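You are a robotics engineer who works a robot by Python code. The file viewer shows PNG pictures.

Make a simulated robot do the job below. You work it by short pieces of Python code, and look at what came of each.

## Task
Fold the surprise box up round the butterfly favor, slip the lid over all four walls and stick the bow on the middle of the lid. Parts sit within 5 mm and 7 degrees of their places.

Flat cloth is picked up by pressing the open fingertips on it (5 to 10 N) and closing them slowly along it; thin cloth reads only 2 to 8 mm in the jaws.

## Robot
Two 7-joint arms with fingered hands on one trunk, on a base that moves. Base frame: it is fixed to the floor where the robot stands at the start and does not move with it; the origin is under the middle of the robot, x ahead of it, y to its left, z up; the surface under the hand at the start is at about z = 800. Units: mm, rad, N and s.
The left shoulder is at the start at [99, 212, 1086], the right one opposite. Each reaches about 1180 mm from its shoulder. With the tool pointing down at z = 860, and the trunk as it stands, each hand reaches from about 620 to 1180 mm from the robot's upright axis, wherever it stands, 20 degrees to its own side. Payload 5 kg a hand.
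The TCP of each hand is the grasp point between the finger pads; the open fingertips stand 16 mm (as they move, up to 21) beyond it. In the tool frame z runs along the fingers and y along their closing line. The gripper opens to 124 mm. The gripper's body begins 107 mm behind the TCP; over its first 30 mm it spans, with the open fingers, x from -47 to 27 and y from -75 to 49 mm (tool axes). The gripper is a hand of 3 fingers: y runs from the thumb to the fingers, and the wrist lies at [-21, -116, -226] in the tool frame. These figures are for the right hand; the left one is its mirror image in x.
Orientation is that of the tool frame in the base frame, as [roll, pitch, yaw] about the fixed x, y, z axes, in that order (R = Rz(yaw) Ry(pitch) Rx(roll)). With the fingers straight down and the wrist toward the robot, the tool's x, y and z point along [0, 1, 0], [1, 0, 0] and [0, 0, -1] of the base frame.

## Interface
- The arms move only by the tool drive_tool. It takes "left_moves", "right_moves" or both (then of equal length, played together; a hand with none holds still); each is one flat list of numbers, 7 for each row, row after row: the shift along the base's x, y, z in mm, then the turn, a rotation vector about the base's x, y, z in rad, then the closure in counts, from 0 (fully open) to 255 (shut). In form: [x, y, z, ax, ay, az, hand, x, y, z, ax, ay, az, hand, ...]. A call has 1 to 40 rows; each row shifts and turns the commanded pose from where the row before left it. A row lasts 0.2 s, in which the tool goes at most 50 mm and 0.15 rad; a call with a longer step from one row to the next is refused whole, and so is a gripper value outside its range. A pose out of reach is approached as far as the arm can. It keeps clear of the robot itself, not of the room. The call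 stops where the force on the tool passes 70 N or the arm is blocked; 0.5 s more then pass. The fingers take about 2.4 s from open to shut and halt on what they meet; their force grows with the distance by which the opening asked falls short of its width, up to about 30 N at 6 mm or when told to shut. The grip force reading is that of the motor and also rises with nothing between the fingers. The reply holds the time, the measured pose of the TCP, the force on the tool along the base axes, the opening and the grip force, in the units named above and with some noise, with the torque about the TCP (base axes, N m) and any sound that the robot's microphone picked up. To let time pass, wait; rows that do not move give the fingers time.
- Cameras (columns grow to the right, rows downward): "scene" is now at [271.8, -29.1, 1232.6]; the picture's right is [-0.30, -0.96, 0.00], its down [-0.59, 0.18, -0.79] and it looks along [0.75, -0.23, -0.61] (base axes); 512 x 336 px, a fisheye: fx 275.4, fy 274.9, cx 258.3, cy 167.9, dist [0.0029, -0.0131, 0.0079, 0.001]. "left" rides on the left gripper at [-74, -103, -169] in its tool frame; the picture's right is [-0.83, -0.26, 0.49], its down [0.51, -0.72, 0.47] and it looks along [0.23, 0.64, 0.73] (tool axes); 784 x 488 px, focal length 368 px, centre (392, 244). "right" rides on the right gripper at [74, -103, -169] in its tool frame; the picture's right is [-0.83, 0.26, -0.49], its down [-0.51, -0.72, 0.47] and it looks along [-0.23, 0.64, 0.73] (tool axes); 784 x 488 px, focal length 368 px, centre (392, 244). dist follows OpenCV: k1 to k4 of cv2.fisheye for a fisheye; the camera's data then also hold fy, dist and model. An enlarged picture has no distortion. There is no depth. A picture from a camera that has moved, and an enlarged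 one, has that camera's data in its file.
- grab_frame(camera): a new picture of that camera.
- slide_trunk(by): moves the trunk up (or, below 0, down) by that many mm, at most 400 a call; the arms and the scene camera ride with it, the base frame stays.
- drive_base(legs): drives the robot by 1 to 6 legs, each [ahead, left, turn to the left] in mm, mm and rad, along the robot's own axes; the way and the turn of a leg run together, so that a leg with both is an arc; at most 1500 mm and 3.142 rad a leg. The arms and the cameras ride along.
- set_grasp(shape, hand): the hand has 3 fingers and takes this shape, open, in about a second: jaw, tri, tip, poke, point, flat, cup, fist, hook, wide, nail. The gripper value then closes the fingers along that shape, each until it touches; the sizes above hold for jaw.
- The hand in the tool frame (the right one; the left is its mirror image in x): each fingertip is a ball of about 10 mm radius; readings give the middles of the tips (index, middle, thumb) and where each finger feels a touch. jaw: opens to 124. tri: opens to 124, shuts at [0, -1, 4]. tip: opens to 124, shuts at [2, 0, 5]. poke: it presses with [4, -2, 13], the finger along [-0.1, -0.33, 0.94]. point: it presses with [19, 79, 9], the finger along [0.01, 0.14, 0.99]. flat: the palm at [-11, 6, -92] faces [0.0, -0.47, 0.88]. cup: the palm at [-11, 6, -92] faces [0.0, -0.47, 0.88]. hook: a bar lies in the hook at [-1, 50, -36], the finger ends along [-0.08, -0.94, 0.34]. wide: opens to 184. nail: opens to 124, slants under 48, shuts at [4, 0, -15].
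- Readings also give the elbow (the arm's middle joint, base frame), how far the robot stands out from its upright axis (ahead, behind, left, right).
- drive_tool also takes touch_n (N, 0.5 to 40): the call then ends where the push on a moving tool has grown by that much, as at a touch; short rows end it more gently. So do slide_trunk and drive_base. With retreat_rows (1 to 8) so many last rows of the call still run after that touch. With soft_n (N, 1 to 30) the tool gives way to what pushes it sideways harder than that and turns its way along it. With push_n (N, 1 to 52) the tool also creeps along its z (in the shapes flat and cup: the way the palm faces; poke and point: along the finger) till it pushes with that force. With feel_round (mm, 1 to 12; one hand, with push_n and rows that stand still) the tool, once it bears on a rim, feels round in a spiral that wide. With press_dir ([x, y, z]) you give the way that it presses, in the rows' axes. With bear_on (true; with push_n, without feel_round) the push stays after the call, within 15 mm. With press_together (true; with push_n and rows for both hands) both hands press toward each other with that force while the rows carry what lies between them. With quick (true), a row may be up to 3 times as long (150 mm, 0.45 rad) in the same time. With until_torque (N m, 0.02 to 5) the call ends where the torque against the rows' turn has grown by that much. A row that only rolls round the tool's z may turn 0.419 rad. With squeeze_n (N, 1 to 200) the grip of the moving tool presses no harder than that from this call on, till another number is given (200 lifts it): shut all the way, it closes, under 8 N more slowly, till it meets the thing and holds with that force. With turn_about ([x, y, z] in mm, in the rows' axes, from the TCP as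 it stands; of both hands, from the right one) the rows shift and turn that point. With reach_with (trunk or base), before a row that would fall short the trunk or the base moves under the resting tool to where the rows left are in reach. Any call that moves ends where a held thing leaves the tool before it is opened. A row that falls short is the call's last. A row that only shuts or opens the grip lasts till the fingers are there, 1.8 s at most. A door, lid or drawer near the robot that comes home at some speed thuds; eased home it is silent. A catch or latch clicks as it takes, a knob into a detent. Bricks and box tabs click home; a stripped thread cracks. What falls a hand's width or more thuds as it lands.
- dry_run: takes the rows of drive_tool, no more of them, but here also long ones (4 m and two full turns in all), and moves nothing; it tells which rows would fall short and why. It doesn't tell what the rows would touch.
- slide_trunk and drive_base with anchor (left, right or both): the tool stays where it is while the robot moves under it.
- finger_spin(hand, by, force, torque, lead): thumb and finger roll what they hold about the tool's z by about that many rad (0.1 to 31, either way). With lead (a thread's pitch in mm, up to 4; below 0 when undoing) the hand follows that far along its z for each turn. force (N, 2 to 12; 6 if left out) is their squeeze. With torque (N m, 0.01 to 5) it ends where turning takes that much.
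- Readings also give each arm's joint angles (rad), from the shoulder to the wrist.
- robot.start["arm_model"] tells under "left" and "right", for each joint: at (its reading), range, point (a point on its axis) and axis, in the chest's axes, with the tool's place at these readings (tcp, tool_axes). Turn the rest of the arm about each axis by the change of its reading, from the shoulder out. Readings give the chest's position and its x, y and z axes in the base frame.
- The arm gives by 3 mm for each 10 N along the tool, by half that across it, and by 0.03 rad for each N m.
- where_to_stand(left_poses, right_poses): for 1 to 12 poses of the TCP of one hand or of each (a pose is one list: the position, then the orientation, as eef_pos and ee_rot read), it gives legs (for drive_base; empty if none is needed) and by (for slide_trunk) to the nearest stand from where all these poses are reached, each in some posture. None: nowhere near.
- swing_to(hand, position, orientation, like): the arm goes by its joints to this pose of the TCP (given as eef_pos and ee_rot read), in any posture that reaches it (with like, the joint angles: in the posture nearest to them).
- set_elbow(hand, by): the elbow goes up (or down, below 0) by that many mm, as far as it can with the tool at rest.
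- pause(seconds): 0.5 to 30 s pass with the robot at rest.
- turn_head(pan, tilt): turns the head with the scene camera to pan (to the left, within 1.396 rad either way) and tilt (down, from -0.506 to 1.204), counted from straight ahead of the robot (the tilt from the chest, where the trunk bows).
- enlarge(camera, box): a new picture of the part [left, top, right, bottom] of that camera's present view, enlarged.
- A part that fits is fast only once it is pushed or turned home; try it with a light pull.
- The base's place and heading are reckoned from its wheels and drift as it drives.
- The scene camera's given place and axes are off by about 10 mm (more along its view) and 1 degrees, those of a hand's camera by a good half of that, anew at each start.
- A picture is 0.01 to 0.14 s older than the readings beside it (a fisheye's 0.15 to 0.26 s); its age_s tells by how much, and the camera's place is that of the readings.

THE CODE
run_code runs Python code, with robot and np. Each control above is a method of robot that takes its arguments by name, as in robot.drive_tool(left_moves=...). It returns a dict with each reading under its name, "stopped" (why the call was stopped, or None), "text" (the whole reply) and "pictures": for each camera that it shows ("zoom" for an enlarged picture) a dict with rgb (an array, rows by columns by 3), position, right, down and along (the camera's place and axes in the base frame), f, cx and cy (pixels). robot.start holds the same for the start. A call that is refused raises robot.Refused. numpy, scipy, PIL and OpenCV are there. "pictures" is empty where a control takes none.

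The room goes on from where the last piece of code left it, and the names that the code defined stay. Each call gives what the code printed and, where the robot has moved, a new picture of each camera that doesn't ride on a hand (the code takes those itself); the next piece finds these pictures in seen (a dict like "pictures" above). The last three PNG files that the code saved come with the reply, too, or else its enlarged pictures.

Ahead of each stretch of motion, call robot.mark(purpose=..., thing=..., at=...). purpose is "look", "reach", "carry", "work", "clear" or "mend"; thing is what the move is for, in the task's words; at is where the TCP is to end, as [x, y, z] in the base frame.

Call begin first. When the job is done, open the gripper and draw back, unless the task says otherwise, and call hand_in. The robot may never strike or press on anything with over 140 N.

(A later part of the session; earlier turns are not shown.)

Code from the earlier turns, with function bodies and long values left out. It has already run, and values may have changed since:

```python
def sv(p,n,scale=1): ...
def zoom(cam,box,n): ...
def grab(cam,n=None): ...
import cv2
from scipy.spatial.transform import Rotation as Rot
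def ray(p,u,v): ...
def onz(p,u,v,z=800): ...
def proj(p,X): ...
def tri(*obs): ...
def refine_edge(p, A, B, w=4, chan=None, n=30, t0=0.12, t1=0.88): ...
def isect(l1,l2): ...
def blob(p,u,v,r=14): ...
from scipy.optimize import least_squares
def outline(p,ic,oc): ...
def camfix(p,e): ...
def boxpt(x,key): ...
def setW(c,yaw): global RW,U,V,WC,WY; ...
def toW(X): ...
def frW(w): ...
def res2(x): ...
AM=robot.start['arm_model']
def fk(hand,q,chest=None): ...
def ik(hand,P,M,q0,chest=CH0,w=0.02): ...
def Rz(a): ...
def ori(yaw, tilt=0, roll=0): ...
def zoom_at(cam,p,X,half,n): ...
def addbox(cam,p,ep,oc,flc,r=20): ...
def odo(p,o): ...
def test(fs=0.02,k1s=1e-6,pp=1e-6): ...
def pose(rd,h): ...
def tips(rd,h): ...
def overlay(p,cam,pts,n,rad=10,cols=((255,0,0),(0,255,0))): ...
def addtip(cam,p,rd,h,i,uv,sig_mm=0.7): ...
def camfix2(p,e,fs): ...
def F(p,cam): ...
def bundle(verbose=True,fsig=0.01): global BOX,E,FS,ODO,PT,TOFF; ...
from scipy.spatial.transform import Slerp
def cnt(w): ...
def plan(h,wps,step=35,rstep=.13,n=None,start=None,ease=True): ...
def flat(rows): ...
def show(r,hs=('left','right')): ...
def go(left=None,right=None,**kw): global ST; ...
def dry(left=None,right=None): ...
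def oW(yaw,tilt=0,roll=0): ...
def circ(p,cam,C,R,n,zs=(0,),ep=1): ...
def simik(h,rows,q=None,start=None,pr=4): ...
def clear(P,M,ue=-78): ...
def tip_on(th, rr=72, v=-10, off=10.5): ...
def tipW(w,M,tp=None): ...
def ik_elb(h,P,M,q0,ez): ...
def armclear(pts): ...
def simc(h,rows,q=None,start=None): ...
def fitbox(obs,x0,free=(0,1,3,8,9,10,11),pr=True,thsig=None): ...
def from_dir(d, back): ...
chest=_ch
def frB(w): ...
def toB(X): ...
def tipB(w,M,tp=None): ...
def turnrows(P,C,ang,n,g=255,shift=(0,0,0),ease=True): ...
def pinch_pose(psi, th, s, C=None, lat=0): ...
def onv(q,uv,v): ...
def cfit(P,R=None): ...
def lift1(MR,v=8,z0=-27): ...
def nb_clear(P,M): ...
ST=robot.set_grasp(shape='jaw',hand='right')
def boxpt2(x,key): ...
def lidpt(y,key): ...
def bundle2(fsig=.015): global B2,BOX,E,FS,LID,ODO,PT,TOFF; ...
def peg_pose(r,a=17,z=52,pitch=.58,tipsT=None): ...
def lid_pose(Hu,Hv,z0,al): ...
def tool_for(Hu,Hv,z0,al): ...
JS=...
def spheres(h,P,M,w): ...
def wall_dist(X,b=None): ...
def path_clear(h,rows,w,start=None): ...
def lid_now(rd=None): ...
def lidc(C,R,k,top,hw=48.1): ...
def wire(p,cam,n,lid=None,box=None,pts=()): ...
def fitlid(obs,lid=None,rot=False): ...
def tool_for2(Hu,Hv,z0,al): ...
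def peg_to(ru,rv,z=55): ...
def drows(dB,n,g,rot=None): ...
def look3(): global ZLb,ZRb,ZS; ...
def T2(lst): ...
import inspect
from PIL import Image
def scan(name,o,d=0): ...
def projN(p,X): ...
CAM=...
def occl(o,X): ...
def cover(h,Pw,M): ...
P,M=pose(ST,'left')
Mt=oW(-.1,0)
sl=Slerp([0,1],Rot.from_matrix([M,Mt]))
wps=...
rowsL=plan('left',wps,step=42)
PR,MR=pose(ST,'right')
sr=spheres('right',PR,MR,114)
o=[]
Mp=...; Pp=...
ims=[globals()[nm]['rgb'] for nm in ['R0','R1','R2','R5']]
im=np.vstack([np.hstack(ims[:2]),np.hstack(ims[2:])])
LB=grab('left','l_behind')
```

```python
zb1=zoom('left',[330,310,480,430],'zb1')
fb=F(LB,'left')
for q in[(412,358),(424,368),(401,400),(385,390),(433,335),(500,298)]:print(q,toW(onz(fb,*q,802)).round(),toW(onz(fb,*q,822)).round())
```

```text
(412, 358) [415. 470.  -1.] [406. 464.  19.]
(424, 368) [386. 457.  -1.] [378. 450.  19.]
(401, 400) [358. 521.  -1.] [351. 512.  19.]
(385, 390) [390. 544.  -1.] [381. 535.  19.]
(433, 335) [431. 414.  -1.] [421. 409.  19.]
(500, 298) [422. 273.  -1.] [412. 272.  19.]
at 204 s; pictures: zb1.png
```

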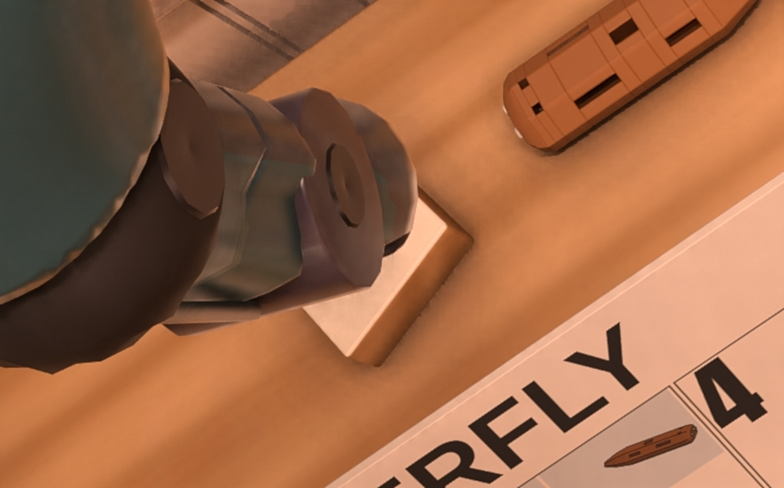

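```python
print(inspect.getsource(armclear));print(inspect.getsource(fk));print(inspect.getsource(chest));print(JS)
Sn=grab('scene','s_b');fs=F(Sn,'scene')
for nm,q,z in[('chair foot',(130,331),0),('table leg foot',(192,281),0),('table corner FL',(139,180),801),('table FR',(500,268),801),('seat corner',(135,225),460),('seat corner2',(92,295),460),('front edge mid',(300,227),801)]:
    print(nm,toW(onz(fs,*q,z)).round())
for nm,q,z in[('table back',(520,222),801),('table back2',(690,120),801),('table BL',(266,410),801),('ply top R',(551,320),WC[2]+266),('ply top',(310,488),WC[2]+266),('sur top L',(588,266),WC[2]+266),('rail',(500,200),WC[2]+110)]:
    print(nm,toW(onz(fb,*q,z)).round())
X,e=tri((fb,551,320),(fs,317,96));print('ply topR',toW(X),e)
X,e=tri((fb,588,266),(fs,336,97.5));print('sur topL',toW(X),e)
print(toW(onz(fs,207.5,84.5,X[2])))
print('chest',toW(ST['chest position']),'base',toW([*ST['robot x, y, heading'][:2],0]))
print(robot.start['text'][:1500])
```

```text
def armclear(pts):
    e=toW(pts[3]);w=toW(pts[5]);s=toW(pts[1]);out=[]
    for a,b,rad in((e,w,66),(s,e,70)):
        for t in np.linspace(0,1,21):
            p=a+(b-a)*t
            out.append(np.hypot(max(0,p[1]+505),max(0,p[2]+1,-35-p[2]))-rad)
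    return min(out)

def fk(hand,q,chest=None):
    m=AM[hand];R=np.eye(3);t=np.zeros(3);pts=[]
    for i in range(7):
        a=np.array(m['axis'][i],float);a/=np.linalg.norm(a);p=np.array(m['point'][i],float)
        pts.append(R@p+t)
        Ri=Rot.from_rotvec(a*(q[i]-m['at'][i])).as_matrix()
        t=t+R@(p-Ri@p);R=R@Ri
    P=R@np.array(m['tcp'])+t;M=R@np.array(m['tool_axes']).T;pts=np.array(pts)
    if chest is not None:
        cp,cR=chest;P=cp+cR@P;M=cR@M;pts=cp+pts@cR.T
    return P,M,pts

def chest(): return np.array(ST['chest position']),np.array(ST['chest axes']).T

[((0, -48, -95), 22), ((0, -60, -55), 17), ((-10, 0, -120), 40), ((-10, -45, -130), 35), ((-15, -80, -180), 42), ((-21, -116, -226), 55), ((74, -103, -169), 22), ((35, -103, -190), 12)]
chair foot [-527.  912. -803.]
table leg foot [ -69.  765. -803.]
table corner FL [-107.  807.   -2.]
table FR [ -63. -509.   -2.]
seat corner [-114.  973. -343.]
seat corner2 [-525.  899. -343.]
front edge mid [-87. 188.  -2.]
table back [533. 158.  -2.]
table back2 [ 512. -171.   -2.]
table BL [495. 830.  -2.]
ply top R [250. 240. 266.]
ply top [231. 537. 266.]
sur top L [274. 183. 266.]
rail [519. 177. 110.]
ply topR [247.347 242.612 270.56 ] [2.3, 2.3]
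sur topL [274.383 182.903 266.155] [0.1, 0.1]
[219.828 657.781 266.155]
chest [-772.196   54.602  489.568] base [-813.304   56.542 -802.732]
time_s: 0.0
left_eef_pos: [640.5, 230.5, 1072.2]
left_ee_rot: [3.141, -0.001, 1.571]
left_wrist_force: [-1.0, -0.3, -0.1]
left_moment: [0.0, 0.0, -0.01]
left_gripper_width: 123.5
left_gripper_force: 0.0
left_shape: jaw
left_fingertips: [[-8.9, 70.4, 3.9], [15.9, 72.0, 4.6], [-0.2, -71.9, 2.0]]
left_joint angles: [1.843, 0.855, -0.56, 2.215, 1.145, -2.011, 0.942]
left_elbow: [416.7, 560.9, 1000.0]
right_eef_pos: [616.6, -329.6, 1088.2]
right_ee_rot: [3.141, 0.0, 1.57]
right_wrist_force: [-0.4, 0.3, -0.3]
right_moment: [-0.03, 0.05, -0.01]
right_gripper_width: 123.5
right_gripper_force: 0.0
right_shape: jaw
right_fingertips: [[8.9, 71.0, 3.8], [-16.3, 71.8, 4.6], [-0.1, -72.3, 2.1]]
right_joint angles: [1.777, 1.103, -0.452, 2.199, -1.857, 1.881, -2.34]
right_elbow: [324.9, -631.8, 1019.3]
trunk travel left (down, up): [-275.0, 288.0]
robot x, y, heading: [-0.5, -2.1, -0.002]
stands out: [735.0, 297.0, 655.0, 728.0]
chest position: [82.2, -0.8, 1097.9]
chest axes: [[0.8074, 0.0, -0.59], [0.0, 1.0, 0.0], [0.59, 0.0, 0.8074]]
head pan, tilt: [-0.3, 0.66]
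at 204 s; pictures: s_b.png
```

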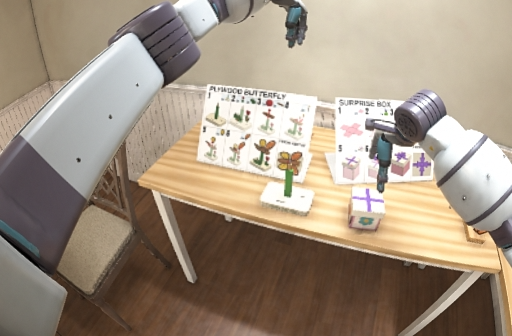

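```python
SH=[np.array([(138,123,0),(316,-260,0),(439,-200,268),(274,183,268)],float),np.array([(104,235,0),(78,656,0),(222,662,270),(249,241,270)],float)]
def dquad(X,s):
    a=s[1]-s[0];b=s[3]-s[0];ab=np.clip(np.linalg.lstsq(np.c_[a,b],(X-s[0]).T,rcond=None)[0],0,1)
    return np.linalg.norm(X-(s[0]+ab[0][:,None]*a+ab[1][:,None]*b),axis=1)
def body(h,q,ch,w=80):
    P,M,pts=fk(h,q,ch);s,e,wr=pts[1],pts[3],pts[5];L=[]
    for t in np.linspace(0,1,9):L.append((s+(e-s)*t,70))
    n=np.linalg.norm(wr-e)
    for d,r in[(0,62),(50,52),(100,50),(140,68),(180,78),(220,78),(260,70),(300,55),(350,52),(400,58),(n,68)]:L.append((wr+(e-wr)*d/n,r))
    L+=spheres(h,P,M,w)
    return (np.array([c for c,r in L])-WC)@RW,np.array([r for c,r in L])
def env(h,q,ch,w=80):
    C,r=body(h,q,ch,w)
    d=[(dquad(C,s)-r).min() for s in SH]
    wall=(515-(C[:,1]-170)*.03-C[:,0]-r).min()
    return min(d),wall
def chestAt(u,v,hd,up=0):
    cp,cR=chest();b=np.array([*ST['robot x, y, heading'][:2],0]);h0=ST['robot x, y, heading'][2]
    rel=Rz(-h0)@(cp-b);Rr=Rz(-h0)@cR
    if up: rel=rel+[-.3*up,0,up];Rr=Rot.from_rotvec([0,-.0018*up,0]).as_matrix()@Rr
    nb=frW([u,v,0]);nb[2]=0
    return nb+Rz(WY+hd)@rel,Rz(WY+hd)@Rr
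def swivel(h,P,M,ch,q0,zs):
    lo,hi=np.array(AM[h]['range']).T;out=[];q=np.clip(q0,lo+.05,hi-.05)
    for z in zs:
        def f(q):
            p,m,pts=fk(h,q,ch)
            return np.r_[(p-P)/100,Rot.from_matrix(m@M.T).as_rotvec(),.05*(pts[3][2]-WC[2]-z)/100]
        s=least_squares(f,q,bounds=(lo+.03,hi-.03));q=s.x
        out.append((q,np.linalg.norm(s.fun[:6]),toW(fk(h,q,ch)[2][3])))
    return out
q0=np.array(ST['left_joint angles']);Pb=frW([400,505,35])
for (bu,bv,hd,up) in[(-480,200,0,0),(-480,200,0,90),(-430,200,0,90),(-480,400,0,90),(-430,400,0,0)]:
    ch=chestAt(bu,bv,hd,up);print('base',bu,bv,hd,up)
    for yaw in(-1.57,-.8,0,.8):
        qs=q0.copy();qs[3]=1.2;qs[6]+=0
        q,e,a=ik('left',Pb,oW(yaw),qs,ch)
        o=swivel('left',Pb,oW(yaw),ch,q,[400,480,560,640])
        print('  yaw',yaw,[(round(E_[2]),round(env('left',q,ch)[0]),'x' if er>.01 else '') for q,er,E_ in o],o[2][0].round(2))
```

```text
base -480 200 0 0
  yaw -1.57 [(400, -25, ''), (434, -10, ''), (437, -9, 'x'), (439, -8, 'x')] [ 1.92  0.49 -2.25  0.67  2.83 -1.17 -1.81]
  yaw -0.8 [(400, -30, ''), (480, -8, ''), (514, 3, ''), (516, 4, 'x')] [ 2.12  0.63 -2.46  1.16  2.83 -0.45 -1.11]
  yaw 0 [(400, -37, ''), (480, -30, ''), (550, -22, ''), (550, -22, '')] [ 2.21  0.6  -2.54  1.41  1.09 -0.39  1.31]
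  yaw 0.8 [(400, -27, ''), (480, -16, ''), (552, -10, ''), (552, -10, '')] [ 2.2   0.45 -2.54  1.37  1.21 -0.9   1.99]
base -480 200 0 90
  yaw -1.57 [(413, -22, 'x'), (423, -18, 'x'), (433, -14, 'x'), (434, -13, 'x')] [ 1.43  0.22  0.08  0.07  0.63 -1.38 -1.96]
  yaw -0.8 [(400, -27, ''), (480, -7, ''), (509, 2, ''), (511, 3, 'x')] [ 1.71  0.55 -2.3   0.88  2.83 -0.51 -1.21]
  yaw 0 [(400, -40, ''), (480, -31, ''), (560, -21, ''), (569, -20, '')] [ 1.84  0.53 -2.47  1.18  1.09 -0.32  1.28]
  yaw 0.8 [(400, -24, ''), (480, -18, ''), (560, -10, ''), (565, -10, '')] [ 1.84  0.38 -2.5   1.14  1.2  -0.83  1.96]
base -430 200 0 90
  yaw -1.57 [(400, -25, ''), (468, 5, ''), (471, 6, ''), (474, 8, 'x')] [ 1.62  0.47 -2.21  0.61  2.83 -1.12 -1.89]
  yaw -0.8 [(400, -29, ''), (480, -8, ''), (541, 11, ''), (543, 13, '')] [ 1.79  0.64 -2.37  1.11  2.83 -0.38 -1.2 ]
  yaw 0 [(400, -38, ''), (480, -29, ''), (560, -20, ''), (585, -16, '')] [ 1.84  0.65 -2.38  1.37  0.83 -0.43  1.43]
  yaw 0.8 [(400, -27, ''), (480, -15, ''), (560, -7, ''), (584, -5, '')] [ 1.84  0.5  -2.39  1.33  1.01 -0.95  2.06]
base -480 400 0 90
  yaw -1.57 [(402, -24, ''), (431, -12, ''), (431, -12, ''), (431, -11, '')] [ 1.43  0.01 -0.    0.06  0.67 -1.32 -1.77]
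  yaw -0.8 [(400, -33, ''), (480, -8, ''), (538, 11, ''), (540, 12, '')] [ 1.79  0.31 -2.45  1.    2.83 -0.3  -0.94]
  yaw 0 [(400, -33, ''), (480, -26, ''), (560, -18, ''), (573, -16, '')] [ 1.84  0.27 -2.45  1.2   1.   -0.49  1.57]
  yaw 0.8 [(400, -28, ''), (480, -13, ''), (555, -8, ''), (556, -8, '')] [ 1.83  0.07 -2.54  1.05  1.37 -0.94  2.06]
base -430 400 0 0
  yaw -1.57 [(400, 1, ''), (480, 24, ''), (494, 28, ''), (496, 29, 'x')] [ 2.05  0.41 -2.33  1.1   2.83 -0.8  -1.58]
  yaw -0.8 [(400, -22, ''), (480, -2, ''), (560, 21, ''), (561, 22, '')] [ 2.22  0.42 -2.53  1.44  2.39 -0.16 -0.43]
  yaw 0 [(400, -28, ''), (480, -19, ''), (560, -13, ''), (579, -11, '')] [ 2.21  0.4  -2.45  1.59  0.88 -0.65  1.73]
  yaw 0.8 [(400, -33, ''), (480, -8, ''), (560, -1, ''), (576, 0, '')] [ 2.2   0.21 -2.46  1.47  1.26 -1.08  2.23]
at 204 s; pictures: none, as the robot has not moved
```

```python
def uvof(h,Pw,M,X):
    Mw=RW.T@M;o=np.array(Pw,float)+Mw@CAM[h][0];A=CAM[h][1]@Mw.T
    c=(np.array(X,float)-o)@A.T;return (c[:,:2]/c[:,2:]*368+[392,244]).round(),occl(o,np.array(X,float))
X=[(400,505,35),(365,505,20),(435,505,40),(400,540,30)]
print(uvof('left',[240.7,327.4,448.6],oW(-.1),X))
for Pw,y in[((215,420,440),-.1),((215,450,440),-.1),((215,470,440),-.2),((220,480,420),-.2)]:
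    q,e,a=ik('left',frW(Pw),oW(y),np.array(ST['left_joint angles']),chest())
    print(Pw,y,uvof('left',Pw,oW(y),X),q.round(2),round(e,1),env('left',q,chest()))
# right hand aside
PR,MR=pose(ST,'right')
for Pw,y in[((-110,-190,190),.45),((-120,-160,170),.45),((-130,-130,180),.3)]:
    rows=plan('right',[(frW(Pw),oW(y),None)],step=40)
    c,e,Q=simc('right',rows);print(Pw,min(c),e,Q[-1].round(2),uvof('right',Pw,oW(y),[(8.5,9.4,86),(47,66,86),(63,-29,86),(-30,-46,86)])[0].tolist())
    q=Q[-1]
    for t in np.linspace(0,1,6)[1:]:
        ch=chestAt(-813+t*413,57+t*463,-.008-.2*t)
        q,e,a=ik('right',frW(Pw),oW(y),q,ch);print('   ',q.round(2),round(e,1),round(a,2),toW(fk('right',q,ch)[2][3]).round())
```

```text
(array([[392., 378.],
       [404., 398.],
       [384., 360.],
       [378., 389.]]), array([False, False, False, False]))
(215, 420, 440) -0.1 (array([[428., 336.],
       [440., 356.],
       [419., 319.],
       [413., 348.]]), array([False, False, False, False])) [ 2.06  0.51 -1.18  0.66  1.25 -1.25  0.02] 0.0 (np.float64(157.87971785427533), np.float64(213.9201934688034))
(215, 450, 440) -0.1 (array([[442., 327.],
       [454., 346.],
       [432., 310.],
       [427., 338.]]), array([False, False, False, False])) [ 2.07  0.51 -1.17  0.6   1.27 -1.25 -0.05] 0.0 (np.float64(158.16507111641423), np.float64(213.02019353953426))
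(215, 470, 440) -0.2 (array([[444., 328.],
       [458., 347.],
       [433., 312.],
       [429., 342.]]), array([False, False, False, False])) [ 2.09  0.48 -1.13  0.46  1.32 -1.25 -0.26] 0.0 (np.float64(158.05519834265104), np.float64(211.9561092368623))
(220, 480, 420) -0.2 (array([[445., 323.],
       [460., 342.],
       [434., 307.],
       [430., 337.]]), array([False, False, False, False])) [ 2.07  0.47 -1.12  0.4   1.33 -1.22 -0.3 ] 0.0 (np.float64(139.42133122625287), np.float64(206.65611040169995))
(-110, -190, 190) 231 0.0 [ 1.29  1.01 -0.86  1.99 -2.08  1.19 -2.76] [[293.0, 134.0], [288.0, 88.0], [352.0, 149.0], [297.0, 187.0]]
    [ 1.2   1.26 -0.83  2.11 -1.94  1.05 -2.84] 0.0 0.0 [-562. -520.  379.]
    [ 2.77  1.52 -2.55  2.16 -1.73  0.76 -3.  ] 0.0 0.0 [-595. -455.  493.]
    [-0.02  2.52 -0.53  2.15 -1.92 -0.41 -2.52] 0.0 0.0 [-387. -197.  815.]
    [-0.02  2.52 -0.74  2.06 -2.08 -0.61 -2.5 ] 0.0 0.0 [-334. -115.  814.]
    [-0.03  2.47 -0.89  1.91 -2.21 -0.8  -2.49] 0.0 0.0 [-282.  -48.  797.]
(-120, -160, 170) 225 0.0 [ 1.28  0.98 -0.9   2.02 -2.15  1.19 -2.7 ] [[325.0, 140.0], [318.0, 93.0], [383.0, 155.0], [332.0, 196.0]]
    [ 1.18  1.23 -0.87  2.15 -2.03  1.05 -2.76] 0.0 0.0 [-553. -514.  366.]
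    [ 1.12  1.51 -0.9   2.22 -1.86  0.82 -2.91] 0.0 0.0 [-593. -454.  452.]
    [ 0.01  2.42 -0.48  2.21 -1.81 -0.26 -2.68] 0.0 0.0 [-415. -232.  791.]
    [ 0.01  2.48 -0.72  2.14 -2.02 -0.53 -2.6 ] 0.0 0.0 [-349. -129.  806.]
    [-0.02  2.46 -0.89  1.99 -2.17 -0.74 -2.58] 0.0 0.0 [-290.  -52.  794.]
(-130, -130, 180) 223 0.0 [ 1.29  0.92 -0.91  2.08 -2.28  1.32 -2.46] [[319.0, 158.0], [303.0, 107.0], [376.0, 164.0], [336.0, 217.0]]
    [ 1.2   1.18 -0.87  2.24 -2.18  1.18 -2.5 ] 0.0 0.0 [-536. -505.  352.]
    [ 1.13  1.48 -0.89  2.32 -2.06  0.92 -2.59] 0.0 0.0 [-584. -453.  445.]
    [ 1.11  1.77 -1.    2.33 -1.86  0.63 -2.82] 0.0 0.0 [-620. -352.  545.]
    [ 0.3   2.32 -0.75  2.26 -2.12 -0.19 -2.47] 0.0 0.0 [-462. -165.  785.]
    [ 0.25  2.38 -0.94  2.12 -2.26 -0.48 -2.44] 0.0 0.0 [-387.  -58.  802.]
at 204 s; pictures: none, as the robot has not moved
```

```python
tR=frW([-270,-310,260]);tL=frW([215,445,440])
rR=plan('right',[(tR,oW(.35),None)],step=42)
rL=plan('left',[(tL,oW(-.15),cnt(70))],n=len(rR))
c,e,Q=simc('right',rR);print(len(rR),c,e,Q[-1].round(2),toW(fk('right',Q[-1],chest())[2][3]))
assert min(c)>60 and e<2
robot.mark(purpose='reach',thing='bow',at=[float(x) for x in tL])
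go(left=rL,right=rR)
LB2=grab('left','l_behind2')
zb2=zoom('left',[380,280,500,380],'zb2')
```

```text
12 [250, 239, 234, 235, 241, 253, 269, 289, 317, 352, 394, 416] 0.0 [ 1.18  1.58 -0.77  2.31 -1.83  0.98 -2.68] [-725.543 -635.997  485.66 ]
t 207.5 stopped None
left W [216.224 446.451 440.968] rot [3.139, -0.002, 1.03] F [0.7, 0.4, -0.5] M [0.01, 0.02, 0.04] w 68.2 g 0.1 elbowW [-319.337  469.786  534.468] q [2.093, 0.508, -1.178, 0.581, 1.304, -1.248, -0.103]
   tips [[-9.3, 45.5, 4.9], [17.0, 44.4, 5.2], [0.5, -44.7, 3.7]] W [[259.9, 430.6, 436.2], [262.6, 456.8, 435.9], [172.1, 453.5, 437.2]]
right W [-272.069 -306.755  259.768] rot [3.138, 0.0, 1.523] F [0.4, -0.8, 0.3] M [0.02, -0.01, 0.01] w 114.1 g 0.0 elbowW [-729.008 -634.916  485.868] q [1.131, 1.593, -0.703, 2.321, -1.824, 0.976, -2.674]
   tips [[9.1, 68.8, 3.8], [-15.6, 70.0, 5.4], [0.3, -71.1, 1.8]] W [[-210.4, -274.8, 256.2], [-200.9, -297.6, 254.6], [-339.0, -330.6, 257.7]]
  > left joints allow a turn about the tool's z of: [0.175, -1.222]
  > right joints allow a turn about the tool's z of: [1.222, -0.175]
  > stops so far: 1
at 208 s; pictures: scene, l_behind2.png, zb2.png
```

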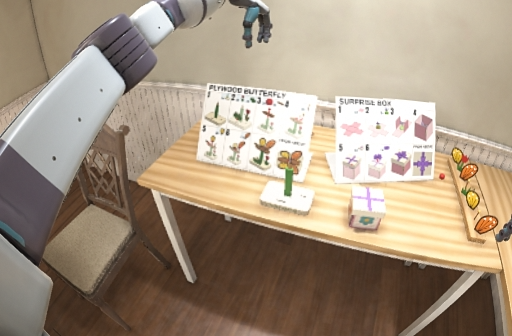

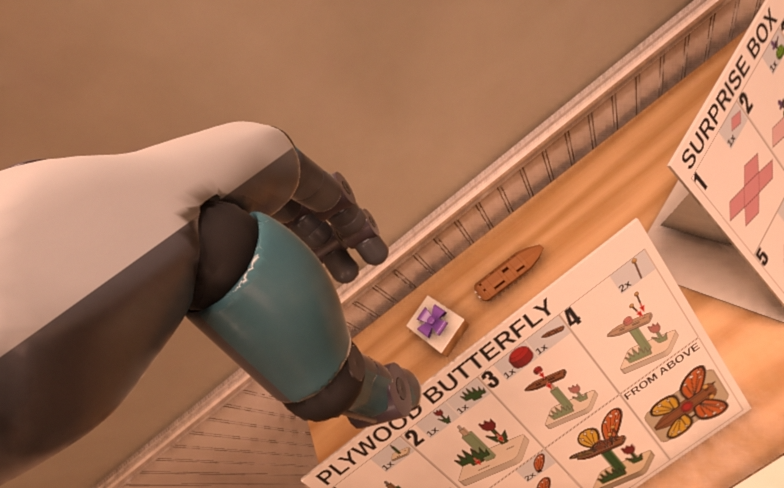

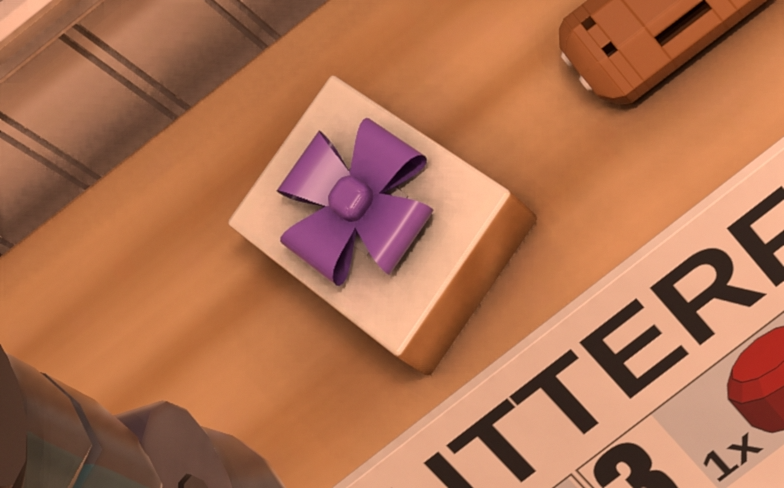

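```python
f1=F(zb1,'left');f2=F(zb2,'left')
for nm,a,b in[('B',(447,225),(510,192)),('C',(347,357),(400,355)),("B'",(473,238),(537,218)),("C'",(378,367),(428,375))]:
    X,e=tri((f1,*a),(f2,*b));print(nm,toW(X).round(1),e)
print([toW(onz(f2,*q,801.5)).round(1) for q in[(537,218),(428,375)]])
for z in(20,25,30,35):
    print(z,[toW(onz(f2,*q,WC[2]+z)).round(1).tolist() for q in[(333,75),(510,192),(400,355),(230,222)]])
zb3=zoom('left',[408,297,458,345],'zb3')
Image.fromarray(zb3['rgb']).resize((1568,976),Image.LANCZOS).save('zb3.png')
zs=zoom('scene',[395,140,445,185],'zs_sheet')
```

```text
B [385.8 456.5  22.8] [0.0, 0.0]
C [357.4 519.8  27.6] [0.2, 0.2]
B' [386.2 457.1  -6.4] [0.6, 0.6]
C' [359.  521.5  -4.4] [0.1, 0.1]
[array([383.1, 456.3,  -1.2]), array([357.8, 520.9,  -1.2])]
20 [[470.5, 490.7, 20.0], [387.2, 456.9, 20.0], [360.6, 521.5, 20.0], [444.2, 555.4, 20.0]]
25 [[467.3, 489.8, 25.0], [384.8, 456.3, 25.0], [358.4, 520.3, 25.0], [441.2, 554.0, 25.0]]
30 [[464.2, 488.9, 30.0], [382.3, 455.7, 30.0], [356.2, 519.2, 30.0], [438.3, 552.5, 30.0]]
35 [[461.0, 488.0, 35.0], [379.9, 455.0, 35.0], [354.0, 518.0, 35.0], [435.4, 551.1, 35.0]]
at 208 s; pictures: zb3.png, zs_sheet.png
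```

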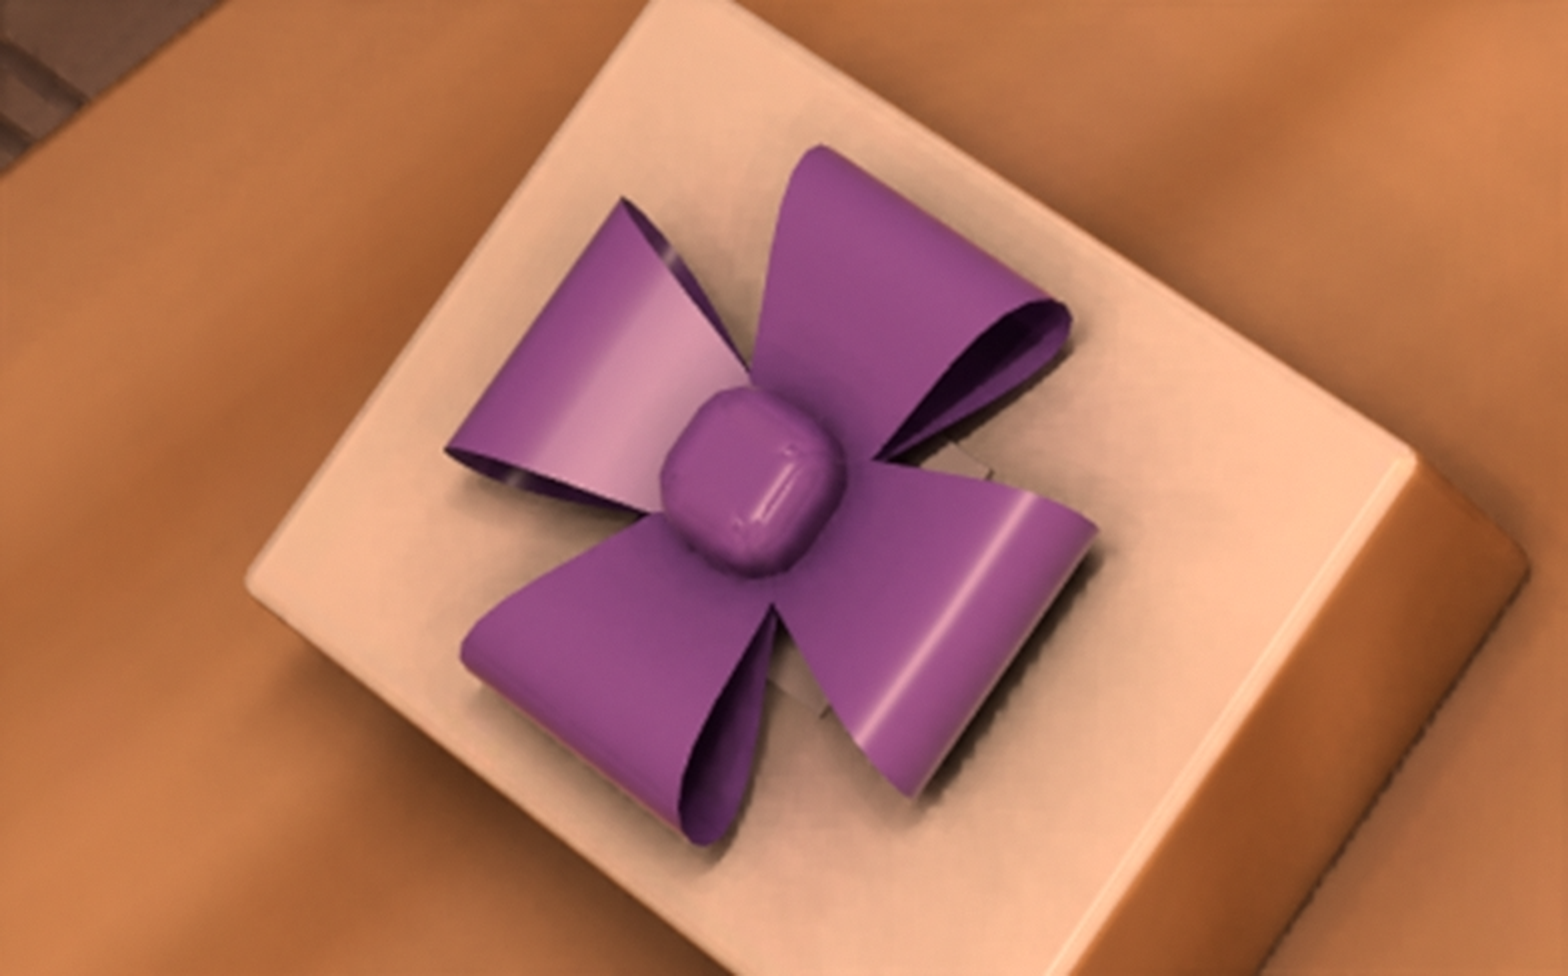

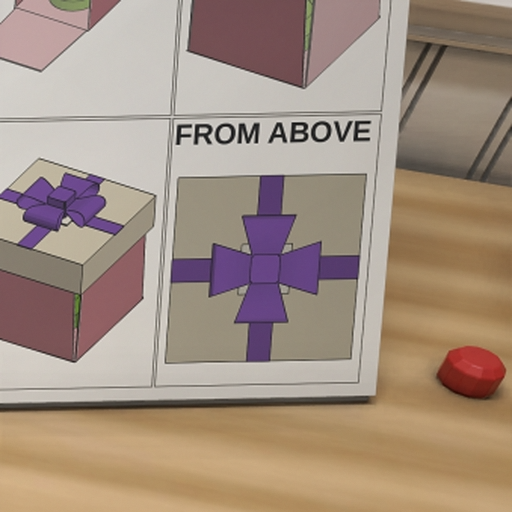

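```python
f3=F(zb3,'left')
LP=[(445,450),(622,197),(820,146),(1073,318),(1099,530),(912,800),(705,846),(461,660)]
for z in(33,36,39):
    Q=np.array([toW(onz(f3,a/2,b/2,WC[2]+z)) for a,b in LP]);c=Q.mean(0)
    m=(Q[0::2]+Q[1::2])/2
    d1=m[0]-m[2];d2=m[3]-m[1]
    print(z,c.round(1),np.linalg.norm(d1).round(1),np.linalg.norm(d2).round(1),np.degrees(np.arctan2(d1[1],d1[0])).round(1),np.degrees(np.arctan2(d2[1],d2[0])).round(1),np.linalg.norm(Q[0::2]-Q[1::2],axis=1).round(1))
for z in(40,44,48):print('knot',z,toW(onz(f3,742/2,468/2,WC[2]+z)).round(1))
print('pad',[toW(onz(f3,a/2,b/2,WC[2]+29)).round(1) for a,b in[(990,470),(825,712)]])
Qb=np.array([toW(onz(f2,*q,WC[2]+28)) for q in[(333,75),(510,192),(400,355),(230,222)]]);print(Qb.mean(0),np.degrees(np.arctan2(*(Qb[0]-Qb[1]+Qb[3]-Qb[2])[1::-1])))
fb2=F(LB2,'left')
for nm,a,b in[('ply topR',(551,320),(637,218))]:
    X,e=tri((fb,*a),(fb2,*b));print(nm,toW(X).round(1),e)
print('ply topL',toW(onz(fb2,301,481,X[2])),'table back',[toW(onz(fb2,*q,801.5)).round() for q in[(360,330),(500,225),(700,70)]],'rail',[toW(onz(fb2,*q,WC[2]+z)).round() for q,z in[((400,255),100),((400,255),150)]])
zsx=zoom('left',[620,150,784,330],'z_easel')
```

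```text
33 [413.8 505.9  33. ] 58.3 55.8 22.0 111.9 [28.  30.8 28.  30.6]
36 [412.2 505.3  36. ] 58.0 55.5 22.0 111.9 [27.8 30.6 27.9 30.4]
39 [410.5 504.6  39. ] 57.7 55.2 22.0 111.9 [27.7 30.5 27.7 30.2]
knot 40 [412.9 505.1  40. ]
knot 44 [410.7 504.3  44. ]
knot 48 [408.5 503.4  48. ]
pad [array([404.7, 488.2,  29. ]), array([395. , 511.8,  29. ])]
[411.325 504.458  28.   ] 22.089078022045303
ply topR [251.8 240.  261.5] [0.7, 0.7]
ply topL [226.138 664.957 261.522] table back [array([513., 658.,  -1.]), array([517., 298.,  -1.]), array([ 530., -150.,   -1.])] rail [array([526., 483., 100.]), array([484., 473., 150.])]
at 208 s; pictures: z_easel.png
```

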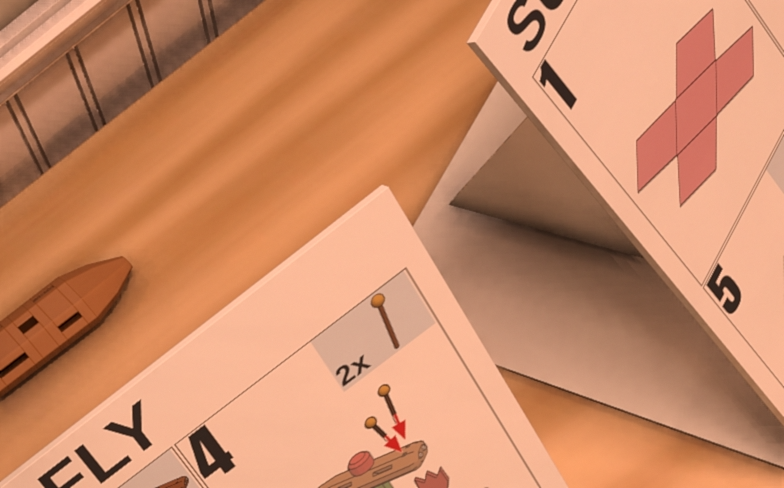

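```python
SH[1]=np.array([(104,235,0),(78,656,0),(228,665,266),(254,240,266)],float)
BOW=np.array([411.5,504.7,43.5]);yg=np.radians(22-90)
q0=np.array(ST['left_joint angles'])
def best(bu,bv,hd,up,tl=0,ro=0,zs=(360,420,480,540)):
    ch=chestAt(bu,bv,hd,up);M=oW(yg,tl,ro)
    q,e,a=ik('left',frW(BOW),M,np.array([2,.5,-1.6,1.2,2.3,-.7,-1.2]),ch)
    o=swivel('left',frW(BOW),M,ch,q,zs)
    print((bu,bv,hd,up,tl,ro),[(round(E_[2]),round(env('left',q,ch)[0]),'x' if er>.01 else '') for q,er,E_ in o],o[2][0].round(2),o[2][2].round(),'wall',round(env('left',o[2][0],ch)[1]))
for bu,bv,hd in[(-430,400,0),(-380,400,0),(-380,480,0),(-380,560,0),(-380,560,-.3),(-380,560,-.6),(-340,480,0),(-340,480,-.3),(-430,560,-.3)]:
    best(bu,bv,hd,0)
best(-380,560,-.3,-100);best(-380,560,-.3,60)
best(-380,560,-.3,0,0,.1);best(-380,560,-.3,0,0,-.1);best(-380,560,-.3,0,-.1,0);best(-380,560,-.3,0,.1,0)
fs=F(seen['scene'],'scene')
print('corner',toW(onz(fs,49,80,WC[2]+100)),'chair knob',[toW(onz(fs,127,128,WC[2]+z)).round() for z in(100,150,200)])
```

```text
(-430, 400, 0, 0, 0, 0) [(360, -8, ''), (420, 8, ''), (480, 24, ''), (526, 36, '')] [ 2.04  0.53 -2.16  1.27  2.42 -0.56 -0.97] [ 59. 828. 480.] wall 42
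(-380, 400, 0, 0, 0, 0) [(360, 6, ''), (420, 20, ''), (480, 34, ''), (540, 48, '')] [ 2.04  0.63 -2.12  1.45  2.2  -0.51 -0.78] [ 87. 867. 480.] wall 42
(-380, 480, 0, 0, 0, 0) [(360, 21, ''), (420, 33, ''), (480, 43, ''), (540, 54, '')] [ 2.03  0.51 -2.12  1.44  2.1  -0.47 -0.61] [114. 897. 480.] wall 42
(-380, 560, 0, 0, 0, 0) [(360, 34, ''), (420, 43, ''), (480, 51, ''), (540, 60, '')] [ 2.03  0.38 -2.12  1.4   2.04 -0.45 -0.46] [138. 919. 480.] wall 42
(-380, 560, -0.3, 0, 0, 0) [(360, 46, ''), (420, 55, ''), (480, 64, ''), (540, 66, '')] [ 2.04  0.8  -2.12  1.61  1.75 -0.43 -0.21] [175. 946. 480.] wall 42
(-380, 560, -0.6, 0, 0, 0) [(360, 51, ''), (420, 60, ''), (480, 66, ''), (530, 66, '')] [ 2.11  1.23 -2.19  1.77  1.58 -0.43 -0.1 ] [193. 958. 480.] wall 42
(-340, 480, 0, 0, 0, 0) [(360, 33, ''), (420, 43, ''), (480, 53, ''), (540, 63, '')] [ 2.03  0.57 -2.1   1.57  1.91 -0.45 -0.43] [142. 922. 480.] wall 42
(-340, 480, -0.3, 0, 0, 0) [(360, 42, ''), (420, 52, ''), (480, 62, ''), (540, 66, '')] [ 2.06  0.99 -2.13  1.76  1.68 -0.44 -0.24] [170. 943. 480.] wall 42
(-430, 560, -0.3, 0, 0, 0) [(360, 33, ''), (420, 42, ''), (480, 51, ''), (540, 60, '')] [ 2.04  0.74 -2.13  1.45  2.   -0.45 -0.46] [137. 918. 480.] wall 42
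(-380, 560, -0.3, -100, 0, 0) [(360, 56, ''), (420, 61, ''), (480, 66, ''), (527, 66, '')] [ 2.54  0.81 -2.34  1.77  1.88 -0.42 -0.18] [182. 951. 480.] wall 42
(-380, 560, -0.3, 60, 0, 0) [(360, 36, ''), (420, 48, ''), (480, 59, ''), (540, 66, '')] [ 1.75  0.77 -1.98  1.48  1.72 -0.44 -0.3 ] [161. 937. 480.] wall 42
(-380, 560, -0.3, 0, 0, 0.1) [(360, 33, ''), (420, 42, ''), (480, 52, ''), (540, 56, '')] [ 2.04  0.81 -2.11  1.67  1.44 -0.43  0.02] [173. 950. 480.] wall 46
(-380, 560, -0.3, 0, 0, -0.1) [(360, 58, ''), (420, 67, ''), (480, 75, ''), (540, 77, '')] [ 2.04  0.79 -2.13  1.54  2.04 -0.46 -0.44] [178. 940. 480.] wall 31
(-380, 560, -0.3, 0, -0.1, 0) [(360, 41, ''), (420, 54, ''), (480, 66, ''), (540, 66, '')] [ 2.04  0.77 -2.09  1.58  1.71 -0.55 -0.17] [182. 930. 480.] wall 40
(-380, 560, -0.3, 0, 0.1, 0) [(360, 51, ''), (420, 58, ''), (480, 64, ''), (540, 67, '')] [ 2.05  0.83 -2.15  1.63  1.83 -0.3  -0.31] [169. 959. 480.] wall 44
corner [ 507.854 2681.375  100.   ] chair knob [array([ 54., 994., 100.]), array([ -8., 908., 150.]), array([-71., 823., 200.])]
at 208 s; pictures: none, as the robot has not moved
```

```python
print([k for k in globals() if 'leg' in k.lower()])
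PL,ML=pose(ST,'left');PR,MR=pose(ST,'right')
q=np.array(ST['left_joint angles']);qr=np.array(ST['right_joint angles'])
b0=toW([*ST['robot x, y, heading'][:2],0])[:2];h0=ST['robot x, y, heading'][2]-WY;print(b0,h0)
for t in np.linspace(0,1,9)[1:]:
    ch=chestAt(*(b0+t*(np.array([-380,560])-b0)),h0+t*(-.3-h0))
    q,e,a=ik('left',PL,ML,q,ch)
    Pr,Mr,pr=fk('right',qr,ch)
    print(q.round(2),round(e,1),toW(fk('left',q,ch)[2][3]).round(),np.round(env('left',q,ch)),'| R',toW(Pr).round(),np.round(env('right',qr,ch,114)),round(np.linalg.norm(body('left',q,ch)[0][:,None]-body('right',qr,ch)[0][None],axis=2).min()))
def pl(P,M): return [*map(float,P),*map(float,Rot.from_matrix(M).as_euler('xyz'))]
r=robot.where_to_stand(left_poses=[pl(frW(BOW),oW(yg)),pl(frW([8.5,9.4,101]),oW(np.radians(-80)))]);print(r['text'])
```

```text
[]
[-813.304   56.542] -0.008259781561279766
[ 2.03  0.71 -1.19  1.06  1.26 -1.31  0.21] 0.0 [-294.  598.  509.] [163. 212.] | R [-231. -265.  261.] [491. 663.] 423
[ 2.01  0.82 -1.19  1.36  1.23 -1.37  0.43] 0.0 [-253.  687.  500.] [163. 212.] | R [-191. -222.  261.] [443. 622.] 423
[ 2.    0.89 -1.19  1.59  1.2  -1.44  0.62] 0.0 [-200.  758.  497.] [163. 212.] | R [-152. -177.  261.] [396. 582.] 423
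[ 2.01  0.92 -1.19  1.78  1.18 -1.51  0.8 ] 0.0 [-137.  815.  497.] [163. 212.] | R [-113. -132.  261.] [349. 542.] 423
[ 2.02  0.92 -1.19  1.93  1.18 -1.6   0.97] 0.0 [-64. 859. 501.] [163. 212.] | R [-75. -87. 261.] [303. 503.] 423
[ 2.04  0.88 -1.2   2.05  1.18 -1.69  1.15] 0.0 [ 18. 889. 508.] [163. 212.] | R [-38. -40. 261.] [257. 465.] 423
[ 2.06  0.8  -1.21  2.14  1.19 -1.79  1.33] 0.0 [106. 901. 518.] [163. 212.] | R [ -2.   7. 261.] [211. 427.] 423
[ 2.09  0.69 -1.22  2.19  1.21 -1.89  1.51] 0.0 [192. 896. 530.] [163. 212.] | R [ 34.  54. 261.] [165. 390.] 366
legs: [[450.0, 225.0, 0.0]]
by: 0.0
at 208 s; pictures: scene
```

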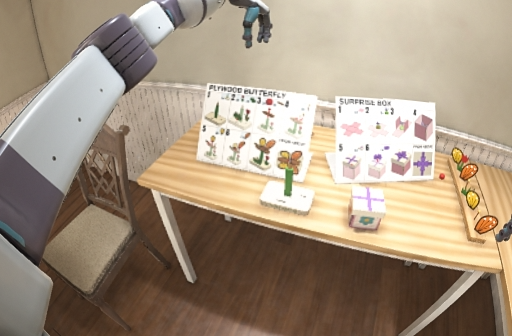

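```python
def legto(u,v,hd):
    b=toW([*ST['robot x, y, heading'][:2],0]);h=ST['robot x, y, heading'][2]-WY;th=hd-h
    d=Rz(-h-th/2)@np.array([u-b[0],v-b[1],0])/np.sinc(th/2/np.pi)
    return np.array([d[0],d[1],th])
def baseW(): return toW([*ST['robot x, y, heading'][:2],0])[:2].round(1),round(ST['robot x, y, heading'][2]-WY,3)
lg=legto(-385,555,-.3);print(lg)
robot.mark(purpose='reach',thing='bow',at=[float(x) for x in frW(BOW)])
ST=robot.drive_base(legs=[[float(x) for x in lg*.6]],anchor='left');show(ST,['left','right']);print(baseW(),ST['stands out'])
```

```text
[347.936 560.287  -0.292]
t 215.9 stopped None
left W [217.3   445.167 439.868] rot [3.138, -0.002, 1.026] F [-0.4, -0.4, -0.2] M [0.01, 0.0, 0.02] w 68.2 g 0.1 elbowW [-92.987 848.021 503.268] q [2.023, 0.878, -1.216, 1.838, 1.166, -1.557, 0.915]
   tips [[-9.3, 45.5, 4.9], [17.0, 44.4, 5.2], [0.5, -44.7, 3.7]] W [[260.9, 429.2, 435.1], [263.8, 455.3, 434.9], [173.2, 452.3, 436.0]]
right W [-99.657 -87.163 260.968] rot [3.139, 0.0, 1.357] F [0.0, -0.6, -0.1] M [0.05, -0.01, 0.0] w 114.1 g 0.0 elbowW [-603.416 -331.807  484.068] q [1.129, 1.592, -0.705, 2.32, -1.826, 0.976, -2.674]
   tips [[9.1, 68.8, 3.8], [-15.6, 70.0, 5.4], [0.3, -71.1, 1.8]] W [[-33.6, -65.8, 257.3], [-28.0, -89.9, 255.7], [-169.6, -99.7, 259.0]]
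  > stops so far: 1
(array([-575.1,  364.9]), np.float64(-0.174)) [851.0, 260.0, 649.0, 773.0]
at 216 s; pictures: scene
```

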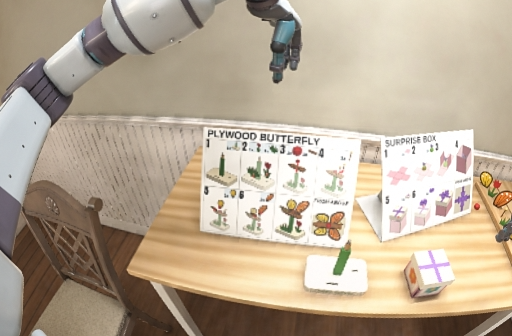

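```python
fs2=F(seen['scene'],'scene')
X,e=tri((fs,127,128),(fs2,96,208));print('chair knob',toW(X).round(),e)
lg=legto(-385,555,-.3);print(lg)
ST=robot.drive_base(legs=[[float(x) for x in lg]],anchor='left');show(ST,['left','right']);print(baseW(),ST['stands out'])
LB3=grab('left','l_b3');RB3=grab('right','r_b3')
```

```text
chair knob [-62. 846. 190.] [6.7, 6.7]
[140.169 229.602  -0.126]
t 221.8 stopped None
left W [215.124 446.751 439.768] rot [3.14, 0.001, 1.029] F [1.5, 0.3, -0.2] M [-0.03, 0.01, 0.03] w 68.2 g 0.1 elbowW [183.301 901.484 528.468] q [2.089, 0.705, -1.216, 2.192, 1.216, -1.874, 1.494]
   tips [[-9.3, 45.5, 4.9], [17.0, 44.4, 5.2], [0.5, -44.7, 3.7]] W [[258.8, 430.9, 435.0], [261.5, 457.1, 434.6], [171.0, 453.8, 436.0]]
right W [ 29.28   50.076 260.168] rot [3.139, 0.0, 1.233] F [0.5, 0.4, 0.5] M [-0.01, 0.05, -0.01] w 114.1 g 0.0 elbowW [-500.906 -133.212  485.168] q [1.133, 1.593, -0.703, 2.321, -1.822, 0.977, -2.674]
   tips [[9.1, 68.8, 3.8], [-15.6, 70.0, 5.4], [0.3, -71.1, 1.8]] W [[97.5, 63.1, 256.5], [100.1, 38.5, 254.9], [-41.7, 46.3, 258.2]]
  > stops so far: 1
(array([-385.6,  552. ]), np.float64(-0.294)) [690.0, 260.0, 583.0, 772.0]
at 222 s; pictures: scene, l_b3.png, r_b3.png
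```

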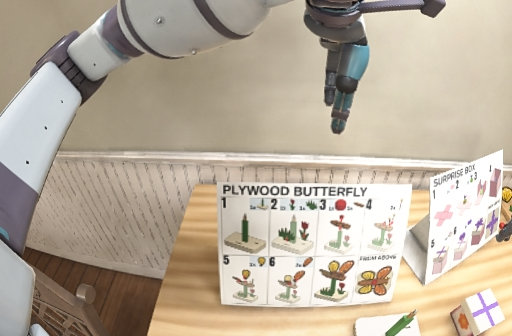

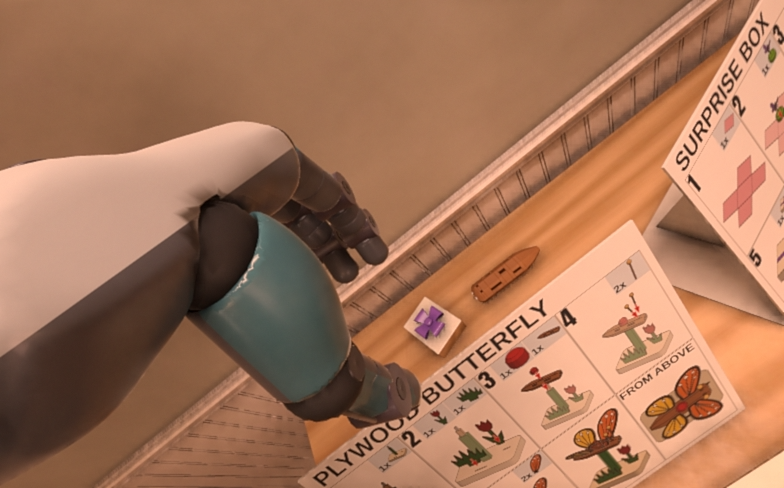

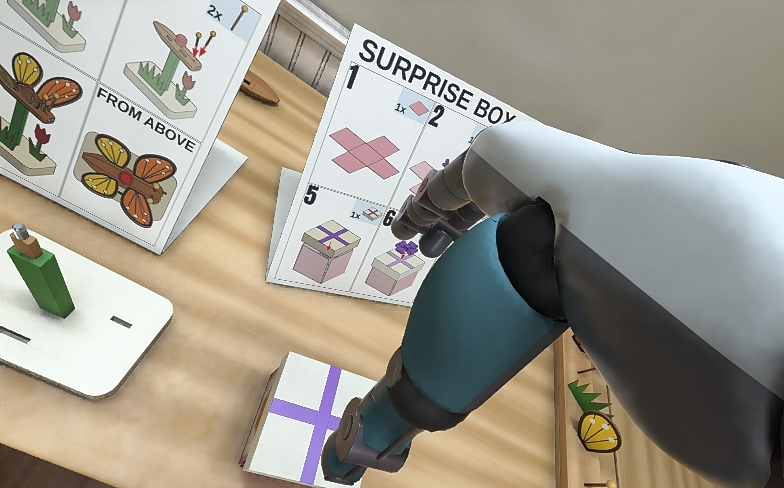

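```python
zb4=zoom('left',[405,299,455,347],'zb4');f4=F(zb4,'left');fb3=F(LB3,'left');fr3=F(RB3,'right')
def purple(p,lo=120,hi=175):
    hsv=cv2.cvtColor(p['rgb'],cv2.COLOR_RGB2HSV);m=((hsv[...,0]>=lo)&(hsv[...,0]<=hi)&(hsv[...,1]>40)).astype(np.uint8)
    n,l,s,c=cv2.connectedComponentsWithStats(m);i=1+np.argmax(s[1:,4]);return c[i],s[i,4]
c3=purple(zb3);c4=purple(zb4);print(c3,c4)
d=toW(onz(f4,*c4[0],WC[2]+36))-toW(onz(f3,*c3[0],WC[2]+36));print('bow drift',d.round(1))
print('ply topR',toW(onz(fb3,634,220,WC[2]+261.5)).round(1),'topL',toW(onz(fb3,298,484,WC[2]+261.5)).round(1))
print('lid',[toW(onz(fr3,*q,WC[2]+86)).round(1) for q in[(289,352),(244,470),(323,418)]])
BOW2=BOW+d
P,M=pose(ST,'left');Mg=oW(yg)
sl=Slerp([0,1],Rot.from_matrix([M,Mg]))
wps=[(frW([350,490,385]),sl(.65).as_matrix(),cnt(76)),(frW([BOW2[0],BOW2[1],280]),Mg,cnt(80)),(frW([BOW2[0],BOW2[1],130]),Mg,cnt(80))]
rL=plan('left',wps,step=36)
def simenv(h,rows,w=80,q=None,start=None,pr=True):
    q=np.array(ST[h+'_joint angles']) if q is None else q
    P,M=start or pose(ST,h);P=P.copy();Q=[]
    for rw in rows:
        P=P+rw[:3];M=Rot.from_rotvec(rw[3:6]).as_matrix()@M
        q,e,a=ik(h,P,M,q,chest());Q.append(q)
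        if pr:print(toW(P).round(),q.round(2),round(e,1),'elb',toW(fk(h,q,chest())[2][3]).round(),np.round(env(h,q,chest(),w)))
    return np.array(Q),(P,M)
Q,s=simenv('left',rL)
r2=plan('left',[(frW(BOW2),Mg,cnt(80))],start=s,step=30);simenv('left',r2,q=Q[-1],start=s)
```

```text
(array([384.507, 247.09 ]), np.int32(65776)) (array([385.794, 239.575]), np.int32(65491))
bow drift [-2.7  2.4  0. ]
ply topR [249.7 242.1 261.5] topL [221.8 665.3 261.5]
lid [array([46.7, 69.1, 86. ]), array([-48.7,  54.5,  86. ]), array([10.6, 13. , 86. ])]
[230. 452. 439.] [ 2.07  0.74 -1.21  2.17  1.2  -1.81  1.39] 0.0 elb [179. 913. 523.] [163. 197.]
[259. 461. 434.] [ 2.04  0.79 -1.2   2.13  1.2  -1.7   1.2 ] 0.0 elb [170. 937. 510.] [157. 169.]
[286. 470. 425.] [ 2.01  0.84 -1.19  2.08  1.22 -1.58  1.01] 0.0 elb [161. 956. 497.] [146. 143.]
[310. 478. 412.] [ 1.97  0.87 -1.18  2.03  1.25 -1.48  0.83] 0.0 elb [154. 970. 484.] [137. 121.]
[333. 485. 398.] [ 1.93  0.89 -1.17  1.97  1.29 -1.39  0.63] 0.0 elb [149. 979. 472.] [131. 101.]
[354. 491. 382.] [ 1.89  0.9  -1.17  1.91  1.35 -1.32  0.44] 0.0 elb [146. 984. 460.] [131.  84.]
[377. 498. 357.] [ 1.85  0.9  -1.16  1.84  1.4  -1.26  0.26] 0.0 elb [145. 985. 447.] [132.  66.]
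[397. 504. 323.] [ 1.8   0.9  -1.16  1.77  1.46 -1.2   0.08] 0.0 elb [144. 984. 430.] [137.  50.]
[408. 507. 288.] [ 1.75  0.89 -1.17  1.71  1.51 -1.17 -0.1 ] 0.0 elb [143. 981. 414.] [143.  44.]
[409. 507. 255.] [ 1.71  0.89 -1.18  1.7   1.51 -1.13 -0.14] 0.0 elb [140. 983. 400.] [139.  45.]
[409. 507. 221.] [ 1.67  0.89 -1.19  1.7   1.48 -1.08 -0.15] 0.0 elb [137. 984. 387.] [119.  45.]
[409. 507. 186.] [ 1.63  0.89 -1.21  1.69  1.46 -1.03 -0.17] 0.0 elb [133. 985. 373.] [90. 45.]
[409. 507. 149.] [ 1.58  0.89 -1.23  1.68  1.44 -0.99 -0.18] 0.0 elb [130. 984. 359.] [64. 45.]
[409. 507. 130.] [ 1.56  0.88 -1.23  1.67  1.43 -0.96 -0.19] 0.0 elb [128. 983. 352.] [54. 45.]
[409. 507. 116.] [ 1.55  0.88 -1.24  1.66  1.42 -0.94 -0.2 ] 0.0 elb [127. 982. 346.] [49. 45.]
[409. 507.  87.] [ 1.51  0.87 -1.25  1.64  1.4  -0.91 -0.22] 0.0 elb [124. 980. 335.] [47. 45.]
[409. 507.  58.] [ 1.48  0.86 -1.26  1.61  1.39 -0.87 -0.23] 0.0 elb [122. 976. 324.] [40. 45.]
[409. 507.  44.] [ 1.47  0.86 -1.27  1.6   1.38 -0.85 -0.24] 0.0 elb [121. 975. 318.] [37. 45.]
at 222 s; pictures: zb4.png
```

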